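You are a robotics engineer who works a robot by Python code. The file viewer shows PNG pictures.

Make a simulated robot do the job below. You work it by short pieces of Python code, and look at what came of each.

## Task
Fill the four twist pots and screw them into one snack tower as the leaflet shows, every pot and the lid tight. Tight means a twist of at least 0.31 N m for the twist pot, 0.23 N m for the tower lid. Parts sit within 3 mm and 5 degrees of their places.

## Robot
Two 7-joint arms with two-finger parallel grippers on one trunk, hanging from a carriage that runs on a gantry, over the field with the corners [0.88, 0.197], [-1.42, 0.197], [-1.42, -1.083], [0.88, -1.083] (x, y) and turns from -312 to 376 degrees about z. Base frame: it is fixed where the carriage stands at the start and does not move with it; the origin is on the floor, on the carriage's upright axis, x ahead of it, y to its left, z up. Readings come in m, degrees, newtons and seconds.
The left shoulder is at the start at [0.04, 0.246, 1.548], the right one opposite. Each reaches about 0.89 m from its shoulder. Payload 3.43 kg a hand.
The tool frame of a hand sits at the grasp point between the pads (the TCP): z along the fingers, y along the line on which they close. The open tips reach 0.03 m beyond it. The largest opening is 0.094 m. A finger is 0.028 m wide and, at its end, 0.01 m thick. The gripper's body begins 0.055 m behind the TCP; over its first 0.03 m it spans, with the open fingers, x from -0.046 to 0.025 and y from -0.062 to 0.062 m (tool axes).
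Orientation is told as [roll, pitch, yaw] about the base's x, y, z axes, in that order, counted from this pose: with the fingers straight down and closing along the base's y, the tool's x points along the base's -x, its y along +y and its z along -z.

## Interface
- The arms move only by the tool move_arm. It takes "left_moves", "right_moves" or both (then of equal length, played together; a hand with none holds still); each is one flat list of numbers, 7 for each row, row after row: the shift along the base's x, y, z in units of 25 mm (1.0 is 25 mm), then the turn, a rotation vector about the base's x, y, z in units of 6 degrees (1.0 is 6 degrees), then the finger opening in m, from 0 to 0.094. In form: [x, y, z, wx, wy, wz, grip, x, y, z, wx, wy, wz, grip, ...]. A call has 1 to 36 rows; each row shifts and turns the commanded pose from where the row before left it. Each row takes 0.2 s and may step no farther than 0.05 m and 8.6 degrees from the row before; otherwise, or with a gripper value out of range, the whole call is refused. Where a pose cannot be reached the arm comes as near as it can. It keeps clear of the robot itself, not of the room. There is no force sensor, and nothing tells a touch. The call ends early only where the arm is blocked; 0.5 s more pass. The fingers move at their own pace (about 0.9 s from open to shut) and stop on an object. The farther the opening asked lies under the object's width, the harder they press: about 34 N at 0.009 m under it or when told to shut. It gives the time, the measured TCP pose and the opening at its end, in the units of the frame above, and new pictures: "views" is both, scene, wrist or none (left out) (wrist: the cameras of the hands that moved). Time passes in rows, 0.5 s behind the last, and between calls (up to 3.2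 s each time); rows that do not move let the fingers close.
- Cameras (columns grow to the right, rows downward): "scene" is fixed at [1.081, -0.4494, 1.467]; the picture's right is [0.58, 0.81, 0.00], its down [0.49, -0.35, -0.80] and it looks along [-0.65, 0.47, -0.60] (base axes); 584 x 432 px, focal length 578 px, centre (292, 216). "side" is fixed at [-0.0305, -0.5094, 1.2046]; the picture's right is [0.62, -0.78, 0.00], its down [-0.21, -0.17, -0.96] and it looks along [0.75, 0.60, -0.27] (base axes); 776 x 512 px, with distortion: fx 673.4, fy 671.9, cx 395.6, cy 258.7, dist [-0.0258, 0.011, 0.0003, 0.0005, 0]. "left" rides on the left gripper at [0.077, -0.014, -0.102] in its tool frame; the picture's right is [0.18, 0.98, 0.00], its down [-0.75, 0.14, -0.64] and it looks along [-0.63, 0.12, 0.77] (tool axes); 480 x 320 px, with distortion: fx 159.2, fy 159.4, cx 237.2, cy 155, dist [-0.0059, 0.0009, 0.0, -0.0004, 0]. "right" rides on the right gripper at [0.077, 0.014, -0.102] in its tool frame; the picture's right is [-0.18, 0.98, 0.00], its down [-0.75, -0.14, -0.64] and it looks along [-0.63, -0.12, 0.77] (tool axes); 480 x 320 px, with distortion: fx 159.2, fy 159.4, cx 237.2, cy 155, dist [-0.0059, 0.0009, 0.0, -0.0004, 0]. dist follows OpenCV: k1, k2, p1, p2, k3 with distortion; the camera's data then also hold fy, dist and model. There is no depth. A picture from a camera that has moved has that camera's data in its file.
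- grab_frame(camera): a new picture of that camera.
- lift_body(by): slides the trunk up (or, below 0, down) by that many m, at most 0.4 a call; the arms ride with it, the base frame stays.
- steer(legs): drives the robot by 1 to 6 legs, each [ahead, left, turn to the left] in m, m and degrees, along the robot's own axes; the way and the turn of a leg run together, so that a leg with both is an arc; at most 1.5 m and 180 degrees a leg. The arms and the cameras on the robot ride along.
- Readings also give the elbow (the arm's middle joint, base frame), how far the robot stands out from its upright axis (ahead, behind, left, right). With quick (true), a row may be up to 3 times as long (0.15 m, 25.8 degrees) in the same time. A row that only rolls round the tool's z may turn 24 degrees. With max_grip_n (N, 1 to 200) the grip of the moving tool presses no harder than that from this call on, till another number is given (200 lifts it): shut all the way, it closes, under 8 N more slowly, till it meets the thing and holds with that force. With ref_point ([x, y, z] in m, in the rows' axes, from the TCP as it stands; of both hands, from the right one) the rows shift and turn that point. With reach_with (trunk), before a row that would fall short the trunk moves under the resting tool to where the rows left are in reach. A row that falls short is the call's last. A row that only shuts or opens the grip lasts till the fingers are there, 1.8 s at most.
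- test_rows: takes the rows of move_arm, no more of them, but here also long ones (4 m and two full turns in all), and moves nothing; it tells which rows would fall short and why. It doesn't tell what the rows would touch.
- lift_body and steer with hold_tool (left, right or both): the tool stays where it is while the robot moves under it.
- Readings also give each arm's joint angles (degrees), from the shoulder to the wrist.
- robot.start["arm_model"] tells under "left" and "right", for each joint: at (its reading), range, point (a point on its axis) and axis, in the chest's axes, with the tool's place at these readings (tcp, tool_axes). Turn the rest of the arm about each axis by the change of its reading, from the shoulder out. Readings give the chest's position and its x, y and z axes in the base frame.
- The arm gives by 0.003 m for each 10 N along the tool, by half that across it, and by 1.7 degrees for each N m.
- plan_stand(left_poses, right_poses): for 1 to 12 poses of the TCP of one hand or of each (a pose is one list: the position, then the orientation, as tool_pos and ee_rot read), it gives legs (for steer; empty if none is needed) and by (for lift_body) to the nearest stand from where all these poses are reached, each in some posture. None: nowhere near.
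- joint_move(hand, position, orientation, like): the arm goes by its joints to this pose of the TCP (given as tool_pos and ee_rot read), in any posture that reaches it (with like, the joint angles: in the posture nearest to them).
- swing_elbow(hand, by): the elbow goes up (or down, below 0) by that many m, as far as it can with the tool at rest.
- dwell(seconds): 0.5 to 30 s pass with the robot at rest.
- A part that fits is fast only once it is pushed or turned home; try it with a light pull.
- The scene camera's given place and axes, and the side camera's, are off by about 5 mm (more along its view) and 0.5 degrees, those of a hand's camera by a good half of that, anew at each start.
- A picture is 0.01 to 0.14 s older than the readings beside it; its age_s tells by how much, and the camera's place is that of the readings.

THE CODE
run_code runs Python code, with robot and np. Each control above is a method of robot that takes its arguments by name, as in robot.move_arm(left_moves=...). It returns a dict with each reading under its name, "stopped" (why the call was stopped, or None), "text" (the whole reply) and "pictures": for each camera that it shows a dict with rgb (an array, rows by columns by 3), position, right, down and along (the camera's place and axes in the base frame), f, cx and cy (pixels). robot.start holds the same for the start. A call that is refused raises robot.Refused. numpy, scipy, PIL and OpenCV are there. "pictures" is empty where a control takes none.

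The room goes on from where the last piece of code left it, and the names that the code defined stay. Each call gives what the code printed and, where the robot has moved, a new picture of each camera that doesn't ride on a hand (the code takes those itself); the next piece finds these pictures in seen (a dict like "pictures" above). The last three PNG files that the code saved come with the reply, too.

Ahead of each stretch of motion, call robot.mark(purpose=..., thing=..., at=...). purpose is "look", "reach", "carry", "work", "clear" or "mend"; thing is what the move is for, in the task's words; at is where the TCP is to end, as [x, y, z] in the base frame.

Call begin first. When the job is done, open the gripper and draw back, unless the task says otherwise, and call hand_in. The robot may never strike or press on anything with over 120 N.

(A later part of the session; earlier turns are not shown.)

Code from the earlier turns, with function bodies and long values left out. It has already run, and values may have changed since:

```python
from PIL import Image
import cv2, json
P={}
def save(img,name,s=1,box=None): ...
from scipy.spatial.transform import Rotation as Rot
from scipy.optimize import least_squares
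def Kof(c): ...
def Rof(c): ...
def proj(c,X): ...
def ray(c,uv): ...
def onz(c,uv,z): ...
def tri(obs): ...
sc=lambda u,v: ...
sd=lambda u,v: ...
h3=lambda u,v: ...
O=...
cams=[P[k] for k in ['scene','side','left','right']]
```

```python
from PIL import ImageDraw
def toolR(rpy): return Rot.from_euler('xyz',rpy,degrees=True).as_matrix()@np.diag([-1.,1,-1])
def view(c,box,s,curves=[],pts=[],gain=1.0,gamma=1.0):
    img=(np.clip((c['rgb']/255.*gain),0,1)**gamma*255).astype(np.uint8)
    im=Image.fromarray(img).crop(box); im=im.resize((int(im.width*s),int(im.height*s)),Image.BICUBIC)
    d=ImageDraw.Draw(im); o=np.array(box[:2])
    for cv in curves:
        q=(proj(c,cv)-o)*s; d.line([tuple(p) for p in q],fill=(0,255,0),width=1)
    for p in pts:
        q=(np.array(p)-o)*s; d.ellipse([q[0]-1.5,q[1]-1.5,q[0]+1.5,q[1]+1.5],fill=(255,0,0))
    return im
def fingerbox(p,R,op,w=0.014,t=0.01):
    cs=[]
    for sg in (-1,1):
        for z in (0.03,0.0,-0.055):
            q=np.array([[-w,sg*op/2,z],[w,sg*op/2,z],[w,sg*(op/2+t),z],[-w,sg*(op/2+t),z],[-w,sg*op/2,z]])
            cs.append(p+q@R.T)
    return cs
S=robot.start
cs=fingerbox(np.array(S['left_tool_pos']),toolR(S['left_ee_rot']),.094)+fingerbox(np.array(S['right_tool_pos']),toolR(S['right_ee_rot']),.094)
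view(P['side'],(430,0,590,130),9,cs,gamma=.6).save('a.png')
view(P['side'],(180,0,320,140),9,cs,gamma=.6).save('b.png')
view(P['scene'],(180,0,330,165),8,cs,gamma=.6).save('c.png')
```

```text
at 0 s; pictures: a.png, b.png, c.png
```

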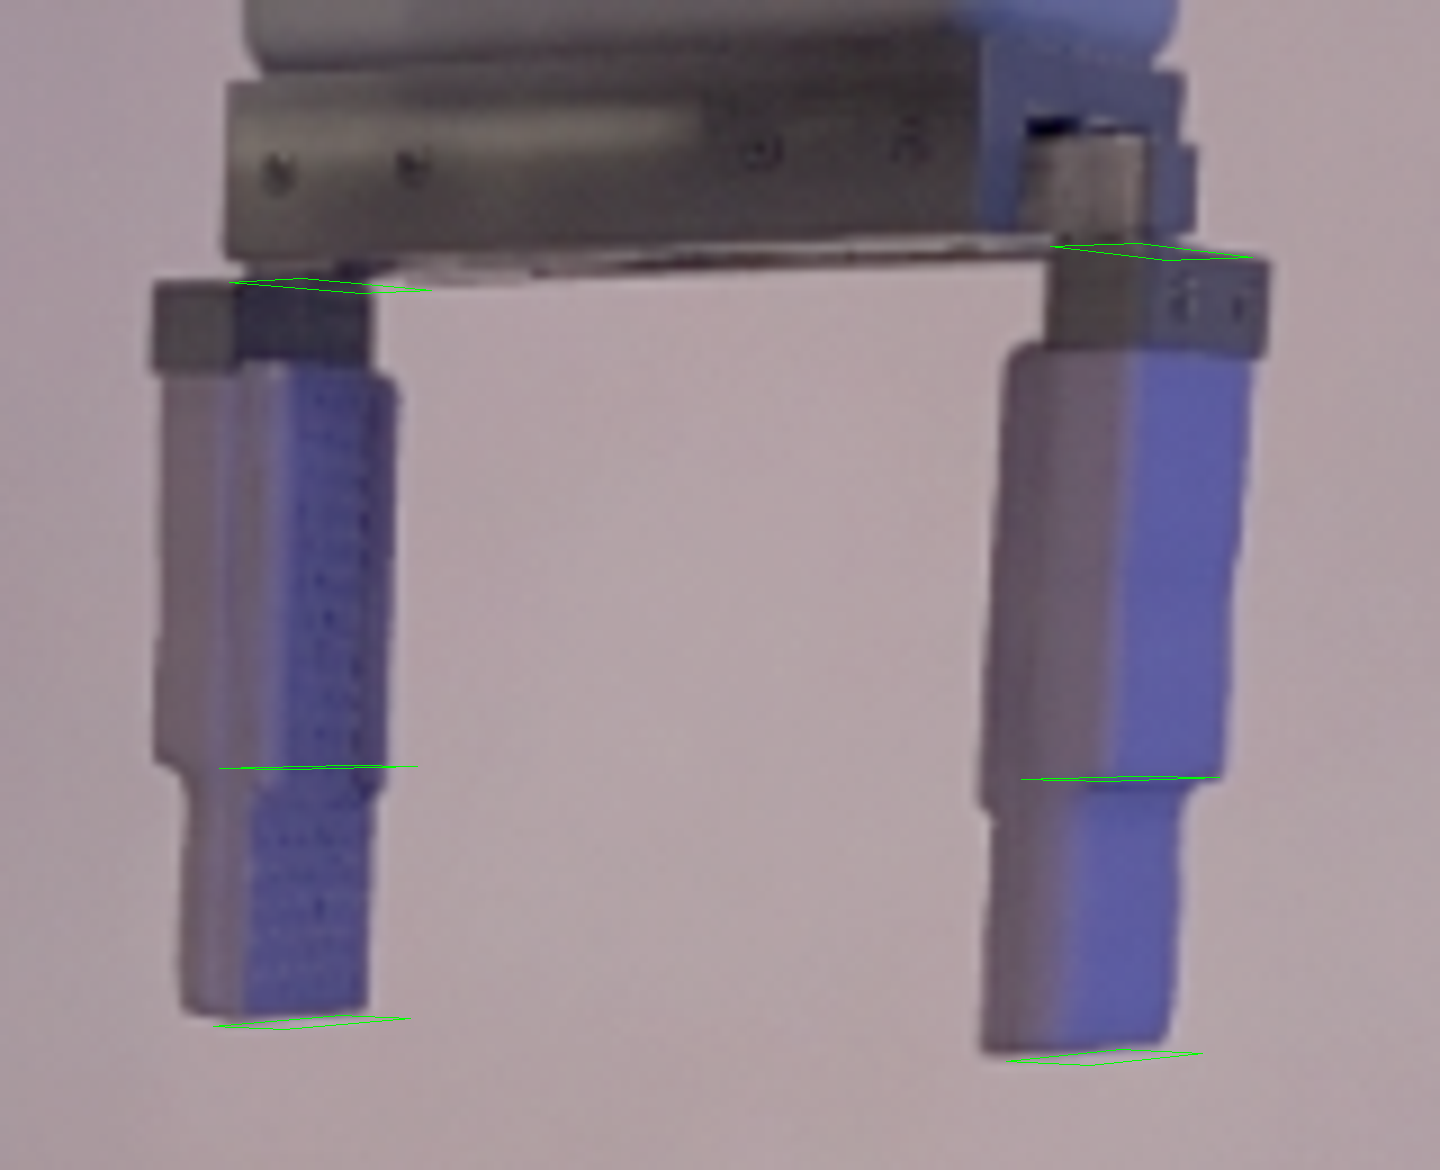

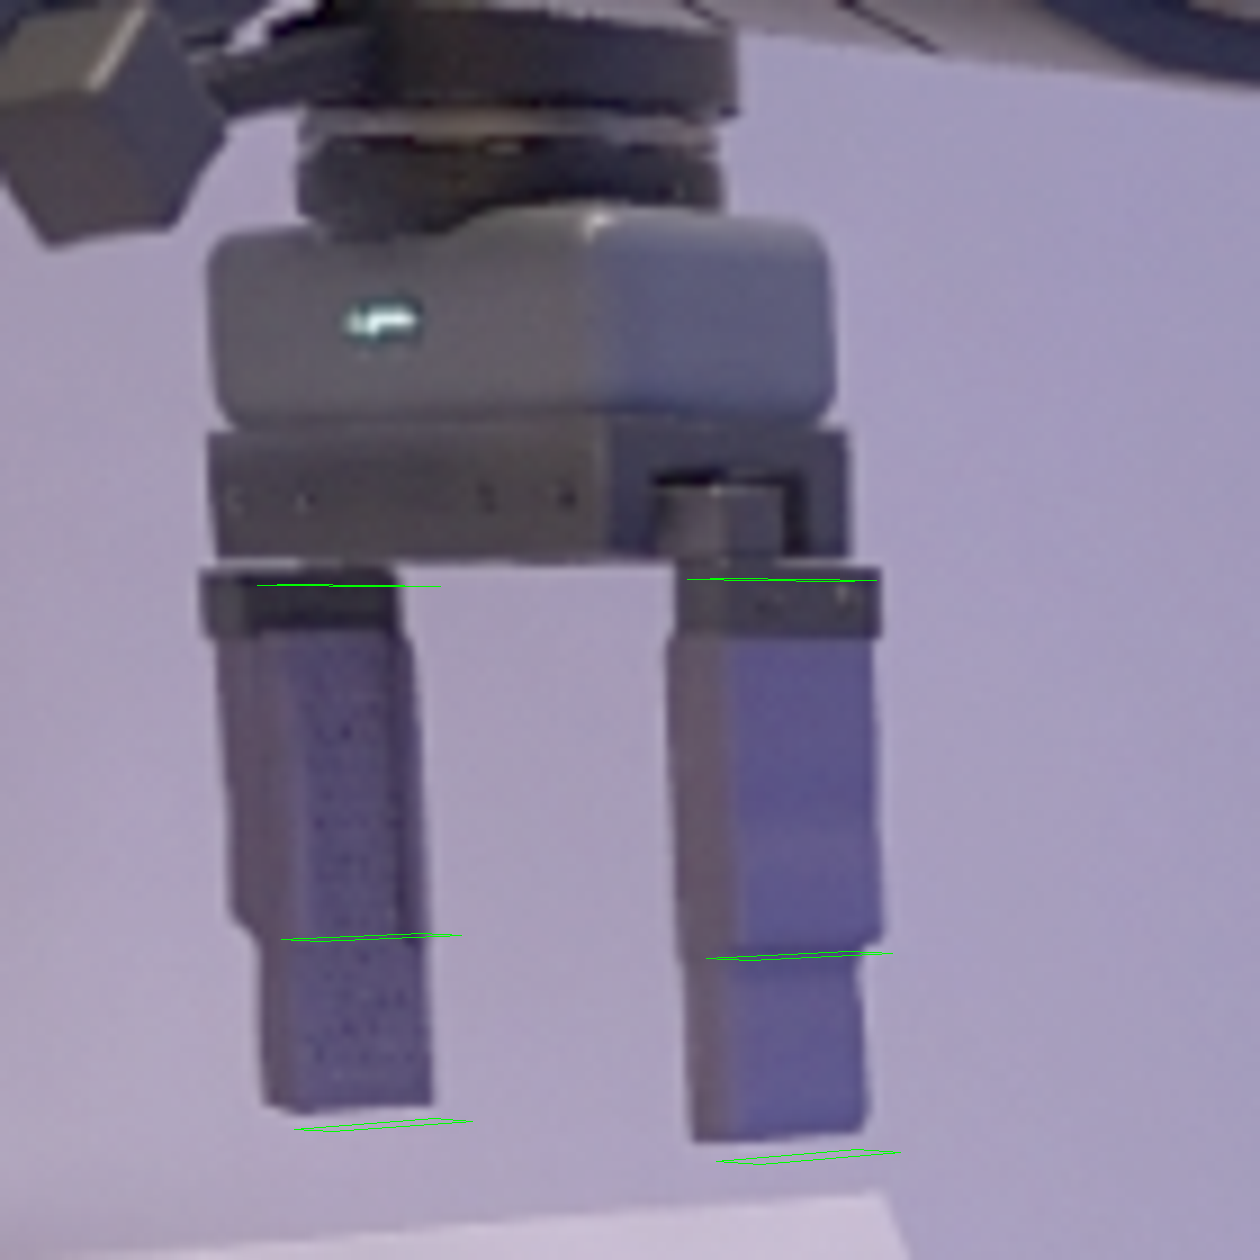

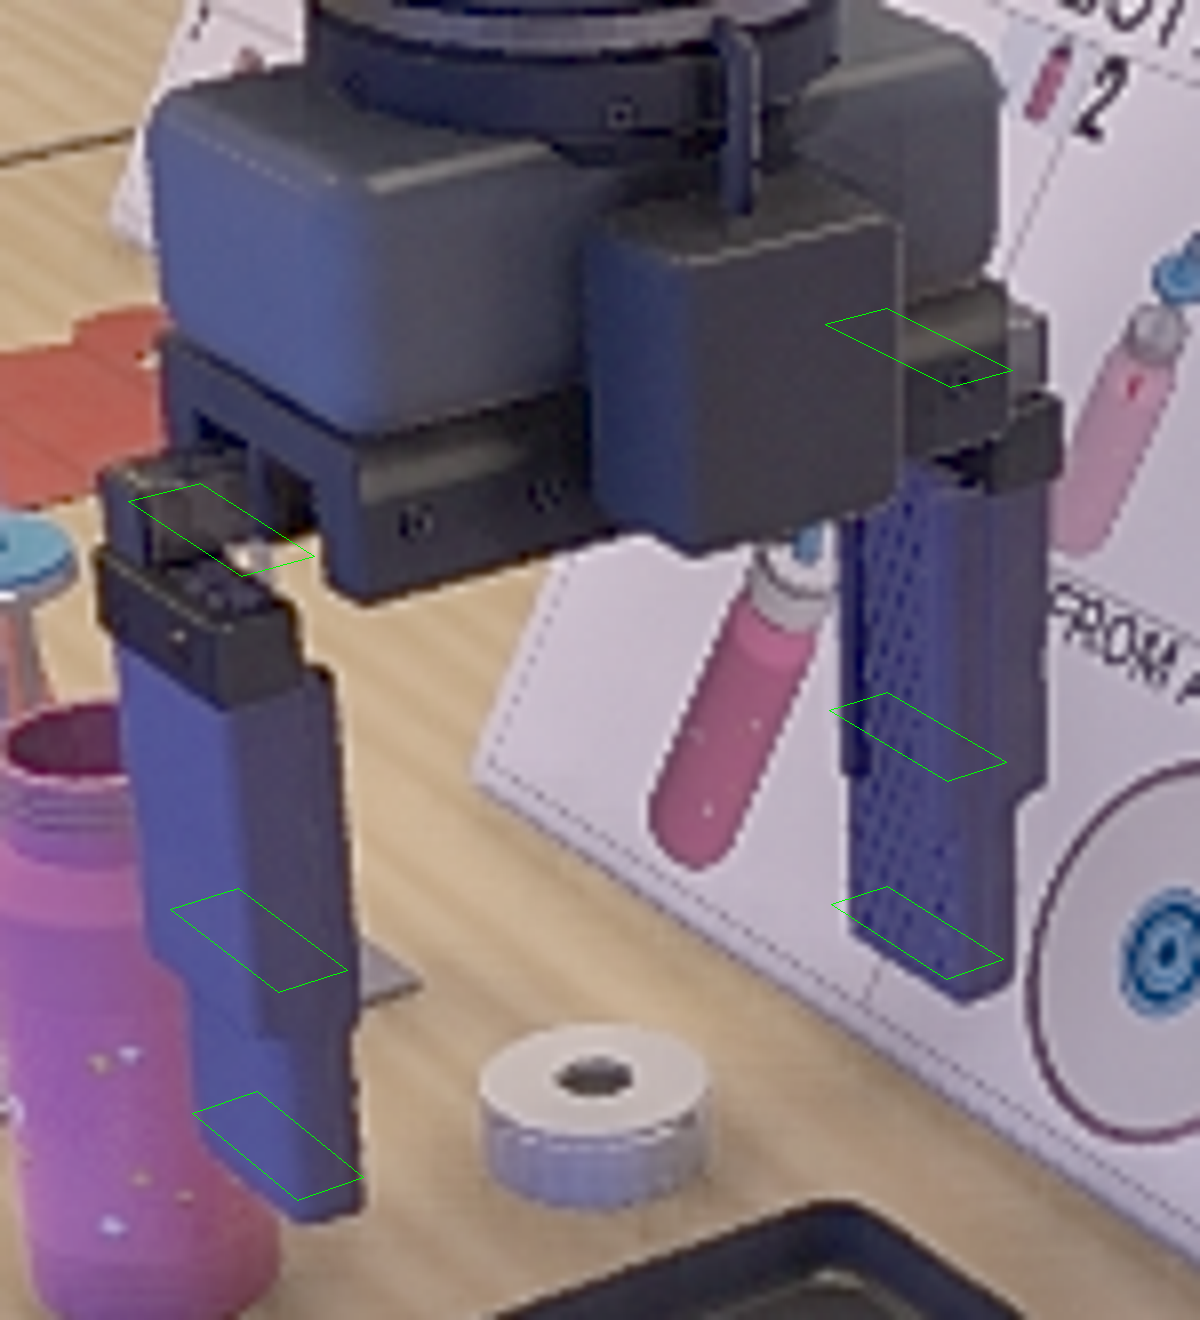

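```python
from scipy.ndimage import map_coordinates, gaussian_filter
par={}; prior={}
def addp(k,v,s=None):
    par[k]=float(v)
    if s: prior[k]=(float(v),s)
for c in ['scene','side','left','right']:
    h=c in('left','right')
    for i in range(3):
        addp(f'{c}.r{i}',0,np.radians(.3 if h else .5)); addp(f'{c}.t{i}',0,.002 if h else (.004 if i<2 else .007))
def cam(fr,p=None):
    p=p or par
    n=fr['name'];c=dict(fr['pic']); R=Rof(c)
    c['position']=c['position']+R.T@np.array([p[f'{n}.t{i}'] for i in range(3)])
    R=Rot.from_rotvec([p[f'{n}.r{i}'] for i in range(3)]).as_matrix()@R
    c['right'],c['down'],c['along']=R
    return c
F={k+'0':{'name':k,'pic':P[k]} for k in P}
pL,RL=np.array(S['left_tool_pos']),toolR(S['left_ee_rot']); pR,RR=np.array(S['right_tool_pos']),toolR(S['right_ee_rot'])
tipc=lambda p,R,sg,x=0,op=.094:p+R@np.array([x,sg*(op/2+.005),.03])
KP=[('side0',tipc(pR,RR,1),(430+274/9,1013/9),.4),('side0',tipc(pR,RR,-1),(430+1075/9,1047/9),.4),
('side0',tipc(pL,RL,1),(180+349/9,1106/9),.4),('side0',tipc(pL,RL,-1),(180+779/9,1136/9),.4),
('scene0',tipc(pR,RR,-1),(180+281/8,1172/8),.6),('scene0',tipc(pR,RR,1),(180+931/8,957/8),.6),
('scene0',tipc(pL,RL,-1),(350+727/6,20+349/6),.6),('scene0',tipc(pL,RL,1),(350+1003/6,20+250/6),.6),
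('left0',tipc(pL,RL,-1,.014),(521/3,307/3),1),('left0',tipc(pL,RL,1,.014),(894/3,373/3),1),
('right0',tipc(pR,RR,-1,.014),(537/3,377/3),1),('right0',tipc(pR,RR,1,.014),(881/3,317/3),1)]
for f,X,u,s in KP: print(f,np.round(proj(cam(F[f]),X)[0]-u,1))
def solve(res,keys,loss='linear',pr=True):
    x0=np.array([par[k] for k in keys])
    def fn(x):
        p=dict(par);p.update(zip(keys,x))
        r=[res(p)]+[np.array([(p[k]-prior[k][0])/prior[k][1] for k in keys if k in prior and pr])]
        return np.concatenate(r)
    o=least_squares(fn,x0,loss=loss,x_scale=1e-3,diff_step=None)
    par.update(zip(keys,o.x)); 
    try: sg=np.sqrt(np.diag(np.linalg.pinv(o.jac.T@o.jac)))
    except: sg=None
    return o,dict(zip(keys,sg))
for k,o in O.items():
    X=tri([(c,u) for c,u in zip(cams,o) if u is not None])[0]
    for i in range(3): addp(f'{k}.p{i}',X[i])
def res0(p):
    C={f:cam(F[f],p) for f in F}; r=[]
    for f,X,u,s in KP: r.append((proj(C[f],X)[0]-u)/s)
    for k,o in O.items():
        X=[p[f'{k}.p{i}'] for i in range(3)]
        for f,u in zip(['scene0','side0','left0','right0'],o):
            if u is not None: r.append((proj(C[f],X)[0]-u)/(.7 if f[0]=='s' else 1.2))
    return np.concatenate(r)
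o,sg=solve(res0,list(par))
print(np.round(o.fun,1))
for k in O: print(k,[round(par[f'{k}.p{i}'],4) for i in range(3)],[round(sg[f'{k}.p{i}'],4) for i in range(3)])
for c in P: print(c,[round(np.degrees(par[f'{c}.r{i}']),2) for i in range(3)],[round(par[f'{c}.t{i}'],4) for i in range(3)])
```

```text
side0 [4.3 1. ]
side0 [3.4 1.1]
side0 [3.9 2.2]
side0 [3.4 2.3]
scene0 [-0.5 -3.4]
scene0 [-1.8 -3.1]
scene0 [-2.4 -2.9]
scene0 [-2.3 -2.8]
left0 [7.5 3.9]
left0 [-3.3  1.6]
right0 [-0.   0.9]
right0 [-1.1  1.4]
[ 1.6 -0.8 -1.1  0.3  0.4 -0.3 -0.8  0.6  0.7  0.4 -0.5  0.1 -0.  -0.2
  0.3 -0.2  2.1  0.2 -2.  -0.4 -0.1 -0.1 -0.7 -0.3 -0.5  0.1 -0.2 -0.
  0.7  0.7 -0.2 -0.1 -0.1  0.6 -0.8  1.2  1.1  0.4 -0.2 -0.1 -0.  -0.1
  0.7 -0.1 -0.5  0.5  0.  -0.   0.   0.  -0.1 -0.1  0.   0.1  0.3  0.3
 -0.2  0.5 -0.2 -0.3 -0.   0.4 -0.  -0.3  0.1 -0.4  0.1 -0.1  0.3 -0.7
  0.3  0.4  0.1 -0.2  0.1  0.1 -1.3 -0.2  0.3  0.7 -0.6  1.   0.3  0.5
 -0.4 -0.1  0.3  0.1  0.6  0.7 -0.5  0.   0.4  3.8  0.9 -0.4 -0.6  0.2
 -1.   0.3]
blue [np.float64(0.5487), np.float64(-0.0658), np.float64(0.8912)] [np.float64(0.0012), np.float64(0.001), np.float64(0.0011)]
green [np.float64(0.689), np.float64(0.0405), np.float64(0.8879)] [np.float64(0.0012), np.float64(0.001), np.float64(0.0011)]
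purple [np.float64(0.7641), np.float64(-0.0791), np.float64(0.8905)] [np.float64(0.0013), np.float64(0.001), np.float64(0.0012)]
yellow [np.float64(0.3935), np.float64(-0.0669), np.float64(0.8848)] [np.float64(0.0016), np.float64(0.0013), np.float64(0.0013)]
orange [np.float64(0.5452), np.float64(0.0442), np.float64(0.8596)] [np.float64(0.0013), np.float64(0.0012), np.float64(0.0011)]
choc [np.float64(0.4376), np.float64(0.1743), np.float64(0.8585)] [np.float64(0.0014), np.float64(0.0017), np.float64(0.0013)]
bisc [np.float64(0.578), np.float64(0.1565), np.float64(0.8589)] [np.float64(0.0012), np.float64(0.0012), np.float64(0.0011)]
cream [np.float64(0.3536), np.float64(0.0485), np.float64(0.8588)] [np.float64(0.0015), np.float64(0.0016), np.float64(0.0014)]
lid [np.float64(0.4476), np.float64(0.0508), np.float64(0.8522)] [np.float64(0.0015), np.float64(0.0014), np.float64(0.0012)]
scene [np.float64(-0.65), np.float64(0.14), np.float64(-0.29)] [np.float64(-0.0007), np.float64(0.0027), np.float64(0.0073)]
side [np.float64(0.14), np.float64(-0.22), np.float64(0.17)] [np.float64(0.0018), np.float64(-0.0003), np.float64(0.0006)]
left [np.float64(0.19), np.float64(-0.14), np.float64(0.12)] [np.float64(0.0013), np.float64(0.0001), np.float64(0.0077)]
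right [np.float64(0.28), np.float64(-0.18), np.float64(-0.3)] [np.float64(-0.0008), np.float64(0.0004), np.float64(0.0005)]
at 0 s; pictures: none, as the robot has not moved
```

```python
np.set_printoptions(precision=4,suppress=True,linewidth=160)
addp('zt',.839)
G={'blue':dict(rb=.037,rt=.038,ri=.035,h=.052),
'green':dict(rs=.042,hs=.015,rb=.033,rt=.034,ri=.031,h=.049),
'yellow':dict(rs=.038,hs=.015,rb=.029,rt=.030,ri=.027,h=.046),
'purple':dict(rs=.034,hs=.015,rb=.025,rt=.026,ri=.023,h=.051),
'lid':dict(rs=.030,hs=.014),'bisc':dict(rs=.021,hs=.017),'cream':dict(rs=.018,hs=.019)}
for k,g in G.items():
    for n,v in g.items(): addp(f'{k}.{n}',v,.005)
    addp(f'{k}.x',par[f'{k}.p0']);addp(f'{k}.y',par[f'{k}.p1'])
addp('tray',.003,.003)
def circ(c,r,z,a=None):
    a=np.linspace(0,2*np.pi,73) if a is None else a
    return np.c_[c[0]+r*np.cos(a),c[1]+r*np.sin(a),z+0*a]
def base0(k,p): return np.array([p[f'{k}.x'],p[f'{k}.y'],p['zt']+(p['tray'] if k=='bisc' else 0)])
def cyls(k,p):
    g=lambda n:p[f'{k}.{n}']; L=[]
    if 'rs' in G[k]: L.append((g('rs'),0,g('hs')))
    if 'rb' in G[k]: L+=[(g('rb'),g('hs') if 'rs' in G[k] else 0,g('h')-.009),(g('rt'),g('h')-.009,g('h'))]
    return L
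def curves(k,p=None,b=None):
    p=p or par; b=base0(k,p) if b is None else b; cs=[]
    for r,z0,z1 in cyls(k,p): cs+=[circ(b,r,b[2]+z0),circ(b,r,b[2]+z1)]
    if 'ri' in G[k]: cs.append(circ(b,p[f'{k}.ri'],b[2]+p[f'{k}.h']))
    return cs
cs=sum([curves(k) for k in G],[])
view(cam(F['side0']),(170,280,545,480),4,cs,gamma=.8).save('a.png')
view(cam(F['scene0']),(200,180,470,425),5,cs,gamma=.8).save('b.png')
view(cam(F['right0']),(230,0,410,150),8,cs,gamma=.8).save('c.png')
```

```text
at 0 s; pictures: a.png, b.png, c.png
```

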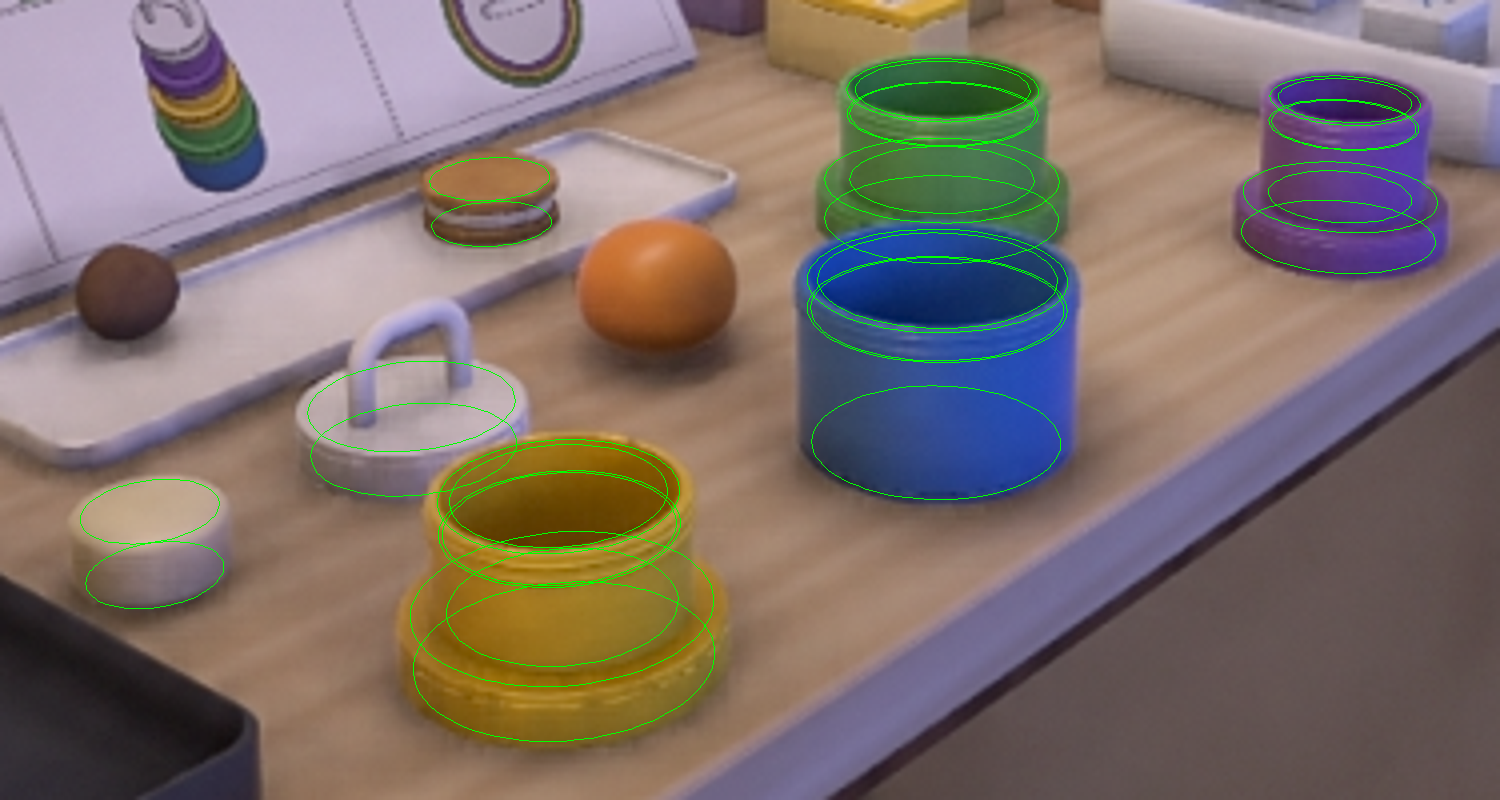

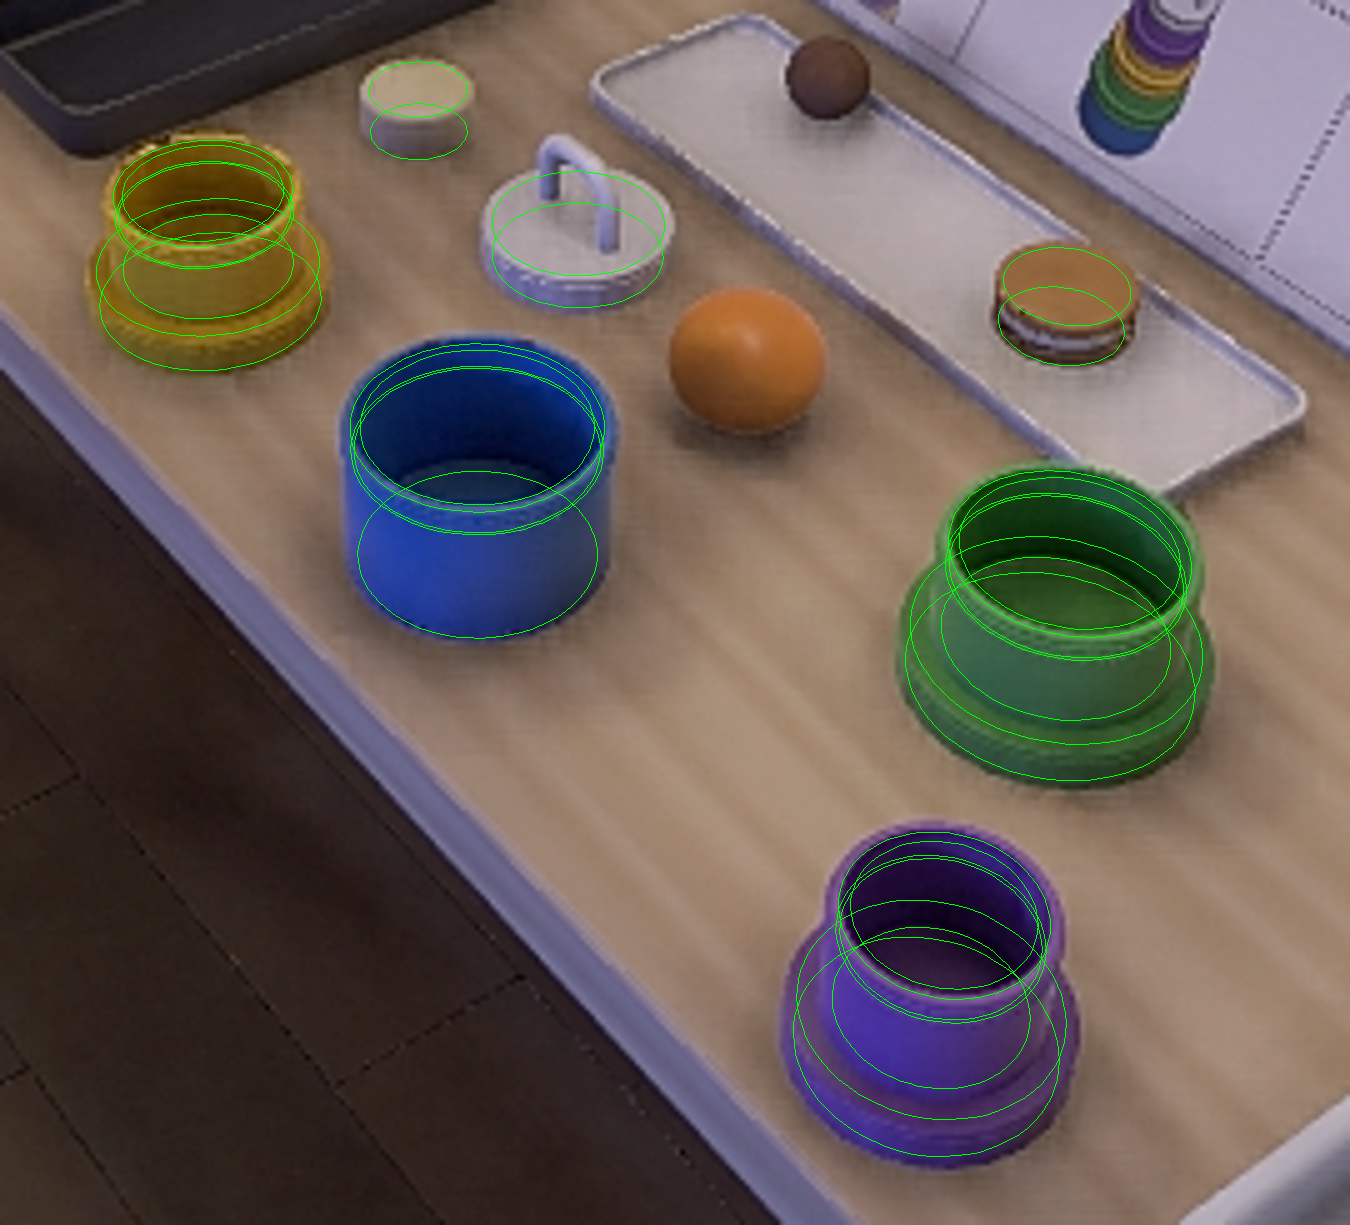

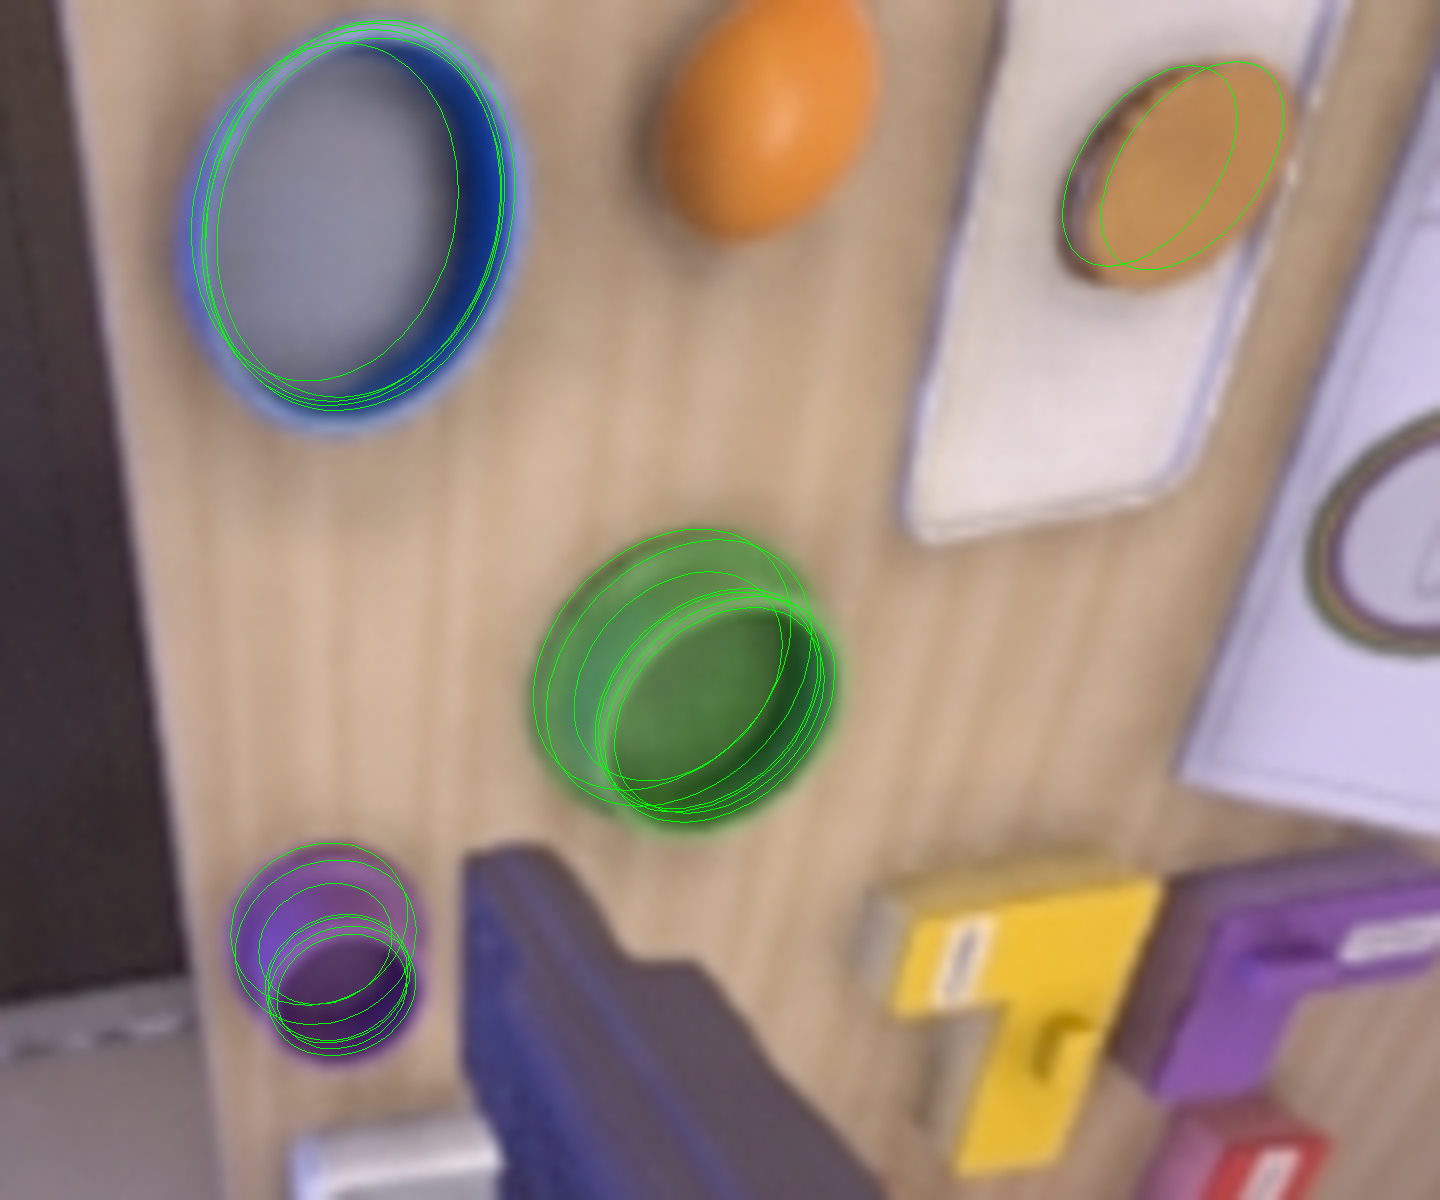

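```python
for k in G:
    for n in G[k]:
        if n[0]=='r': addp(f'{k}.{n}',G[k][n]+.003,.005)
addp('green.hs',.014,.003);addp('yellow.hs',.014,.003);addp('purple.hs',.014,.003)
# placement of objects per frame: fr['obj'][k] = function(p)->(base point, R)
I3=np.eye(3)
def tablepose(k): return lambda p:(base0(k,p),I3)
def hit(o,X,b,R,r,z0,z1,tmax=.998):
    # does segment o->X (scaled by tmax) pass through the cylinder
    o2=(o-b)@R; d=(X-o)@R
    A=d[:,0]**2+d[:,1]**2;B=o2[0]*d[:,0]+o2[1]*d[:,1];C=o2[0]**2+o2[1]**2-r*r
    D=B*B-A*C; ok=D>0; s=np.sqrt(np.maximum(D,0))
    t0=(-B-s)/A;t1=(-B+s)/A
    u0=(z0-o2[2])/d[:,2];u1=(z1-o2[2])/d[:,2]
    lo=np.maximum(np.maximum(t0,np.minimum(u0,u1)),0);hi=np.minimum(np.minimum(t1,np.maximum(u0,u1)),tmax)
    return ok&(lo<hi)
def hitbox(o,X,b,R,lo,hi,tmax=1.):
    o2=(o-b)@R; d=(X-o)@R; d=np.where(abs(d)<1e-9,1e-9,d)
    a=(np.array(lo)-o2)/d;c=(np.array(hi)-o2)/d
    return np.maximum(np.minimum(a,c).max(1),0)<np.minimum(np.maximum(a,c).min(1),tmax)
def handboxes(p,R,op,m=.002):
    L=[]
    for sg in(-1,1):
        for t,z0,z1 in((.01,-.001,.03),(.017,-.056,.001)):
            y=sorted([sg*(op/2-m),sg*(op/2+t+m)]); L.append((p,R,(-.014-m,y[0],z0-m),(.014+m,y[1],z1+m)))
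    L+=[(p,R,(-.027,-.056,-.125),(.027,.056,-.054)),(p,R,(-.05,-.02,-.11),(0,.02,-.065))]
    return L
def locpts(k,p,ci,w,a):
    # ci cylinder index (-1 inner rim), w 0..1 height share, a angle
    if ci<0: r=p[f'{k}.ri'];z=p[f'{k}.h']+0*a
    else: r,z0,z1=cyls(k,p)[ci]; z=z0+(z1-z0)*w
    return np.c_[r*np.cos(a),r*np.sin(a),z]
def snap(fn,ks=None,rng=2.5,inner=True,thr=5):
    fr=F[fn];c=cam(fr);o=c['position'];E=[]
    if 'lab' not in fr:
        im=c['rgb'].astype(float); fr['lab']=[gaussian_filter(im[...,i],.6) for i in range(3)]
    H,W=c['rgb'].shape[:2]
    poses={k:f(par) for k,f in fr['obj'].items()}
    for k in (ks or poses):
        b,R=poses[k]; ol=(o-b)@R; az=np.arctan2(ol[1],ol[0]); dd=np.hypot(*ol[:2]); cy=cyls(k,par); items=[]
        mpp=np.linalg.norm(ol)/c['f']
        for ci,(r,z0,z1) in enumerate(cy):
            a=np.linspace(0,2*np.pi,int(np.clip(2*np.pi*r/mpp/2.5,30,120)),endpoint=False)
            for w in(0,1): items.append((ci,w+0*a,a,0))
            if dd>r*1.05:
                w=np.linspace(.15,.85,int(np.clip((z1-z0)/mpp/2.5,2,25)))
                for sg in(-1,1): items.append((ci,w,az+sg*np.arccos(r/dd)+0*w,1))
        if inner and 'ri' in G[k] and ol[2]>par[f'{k}.h']+.01: items.append((-1,0*a,a,0))
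        for ci,w,a,sil in items:
            X=b+locpts(k,par,ci,w,a)@R.T; X2=b+(locpts(k,par,ci,w+.01,a) if sil else locpts(k,par,ci,w,a+.01))@R.T
            ok=((X-o)@c['along'])>.02
            u=proj(c,X);t=proj(c,X2)-u;t/=np.linalg.norm(t,axis=1)[:,None]+1e-12;n=np.c_[t[:,1],-t[:,0]]
            ok&=(u[:,0]>4)&(u[:,0]<W-4)&(u[:,1]>4)&(u[:,1]<H-4)
            if not ok.any(): continue
            w,a,X,u,n=w[ok],a[ok],X[ok],u[ok],n[ok]
            L=np.linalg.norm(X-o,axis=1)[:,None]
            def inside(uu):
                Y=o+ray(c,uu)*L*3
                return np.any([hit(o,Y,b,R,*q) for q in cy],0)
            ok=np.ones(len(u),bool)
            if ci>=0: ok&=(inside(u+.4*n)!=inside(u-.4*n))&(inside(u+2*n)!=inside(u-2*n))
            for du in(-1.5,0,1.5):
                Y=o+ray(c,u+du*n)*L
                for k2,(b2,R2) in poses.items():
                    if k2!=k:
                        for q in cyls(k2,par): ok&=~hit(o,Y,b2,R2,*q)
                for bx in fr.get('boxes',[]): ok&=~hitbox(o,Y,*bx)
            if not ok.any(): continue
            w,a,u,n=w[ok],a[ok],u[ok],n[ok]
            s=np.arange(-rng-.5,rng+.51,.1); g=0
            for ch in fr['lab']:
                v=sum(map_coordinates(ch,[u[:,1,None]+n[:,1,None]*s+tt*n[:,0,None]-.5,u[:,0,None]+n[:,0,None]*s-tt*n[:,1,None]-.5],order=1,mode='nearest') for tt in(-.8,0,.8))/3
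                g=g+(v[:,10:]-v[:,:-10])**2
            s=s[5:-5];g=np.sqrt(g); j=g.argmax(1); gm=g.max(1)
            ok=(j>0)&(j<len(s)-1)&(gm>thr)
            wt=np.maximum(g-.8*gm[:,None],0)*(abs(s[None]-s[j][:,None])<1); sj=(wt*s).sum(1)/(wt.sum(1)+1e-9)
            if ok.any(): E.append((fn,k,ci,w[ok],a[ok],(u+n*sj[:,None])[ok],n[ok]))
    return E
def eres(E,p,sig=.6):
    C={};r=[]
    for fn,k,ci,w,a,u,n in E:
        if fn not in C: C[fn]=cam(F[fn],p)
        b,R=F[fn]['obj'][k](p)
        r.append(((proj(C[fn],b+locpts(k,p,ci,w,a)@R.T)-u)*n).sum(1)/sig)
    r=np.concatenate(r)
    return np.sign(r)*np.sqrt(np.log1p(r*r))*.6
for f in F:
    F[f]['obj']={k:tablepose(k) for k in G}; F[f]['boxes']=handboxes(pL,RL,.094)+handboxes(pR,RR,.094)
def kres(p): return np.concatenate([(proj(cam(F[f],p),X)[0]-u)/s for f,X,u,s in KP])
camkeys=[k for k in par if k.split('.')[0] in P]
objkeys=['zt','tray']+[f'{k}.{n}' for k in G for n in list(G[k])+['x','y']]
import time
for it in range(3):
    E0=sum([snap(f,rng=2.5 if it<2 else 1.5) for f in F],[])
    o,sg=solve(lambda p:np.r_[eres(E0,p),kres(p)],camkeys+objkeys)
    print(o.cost,len(o.fun))
def report():
    print('zt',par['zt'],par['tray'])
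    for k in G: print(k,{n:round(float(par[f'{k}.{n}']),4) for n in ['x','y']+list(G[k])})
    for c in P: print(c,np.degrees([par[f'{c}.r{i}'] for i in range(3)]),np.array([par[f'{c}.t{i}'] for i in range(3)]))
report(); print(kres(par))
def show(fn,E,box,s,name,**kw):
    cs=[]
    for k,f in F[fn]['obj'].items():
        b,R=f(par); cs+=[b+q@R.T for q in curves(k,b=np.zeros(3))]
    view(cam(F[fn]),box,s,cs,[u for e in E if e[0]==fn for u in e[5]],**kw).save(name)
show('side0',E0,(170,280,545,480),4,'a.png');show('scene0',E0,(200,180,470,425),5,'b.png');show('left0',E0,(0,0,320,200),5,'c.png')
```

```text
167.82627326261806 2232
153.38336622307685 2238
123.38043484055 2198
zt 0.839204459119207 0.0037910859437158824
blue {'x': 0.55, 'y': -0.066, 'rb': 0.0406, 'rt': 0.0403, 'ri': 0.0379, 'h': 0.0538}
green {'x': 0.6908, 'y': 0.0407, 'rs': 0.0455, 'hs': 0.0132, 'rb': 0.0369, 'rt': 0.0338, 'ri': 0.0338, 'h': 0.0506}
yellow {'x': 0.3947, 'y': -0.0679, 'rs': 0.0414, 'hs': 0.0135, 'rb': 0.0328, 'rt': 0.0298, 'ri': 0.0299, 'h': 0.0467}
purple {'x': 0.7662, 'y': -0.079, 'rs': 0.0375, 'hs': 0.0134, 'rb': 0.029, 'rt': 0.0258, 'ri': 0.0258, 'h': 0.0529}
lid {'x': 0.4488, 'y': 0.0499, 'rs': 0.0335, 'hs': 0.0139}
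bisc {'x': 0.5794, 'y': 0.1568, 'rs': 0.0239, 'hs': 0.0164}
cream {'x': 0.3548, 'y': 0.0479, 'rs': 0.0202, 'hs': 0.0182}
scene [-0.4902  0.224  -0.1409] [0.0008 0.0012 0.0046]
side [-0.0331 -0.1515  0.3485] [0.0033 0.002  0.002 ]
left [ 0.0084 -0.1889 -0.0932] [ 0.0008 -0.0002  0.0093]
right [ 0.1247 -0.0019 -0.3457] [-0.0006  0.0009 -0.0004]
[ 1.4425 -0.7985 -1.1005  0.4123  0.652  -0.5025 -0.7586  0.4203  0.6455  0.3221 -0.8171  0.2893 -0.3723  0.1418  0.1195  0.1802  1.7781  0.5932 -0.9965
 -0.2215  0.5156  0.0278 -0.8821 -0.2503]
at 0 s; pictures: a.png, b.png, c.png
```

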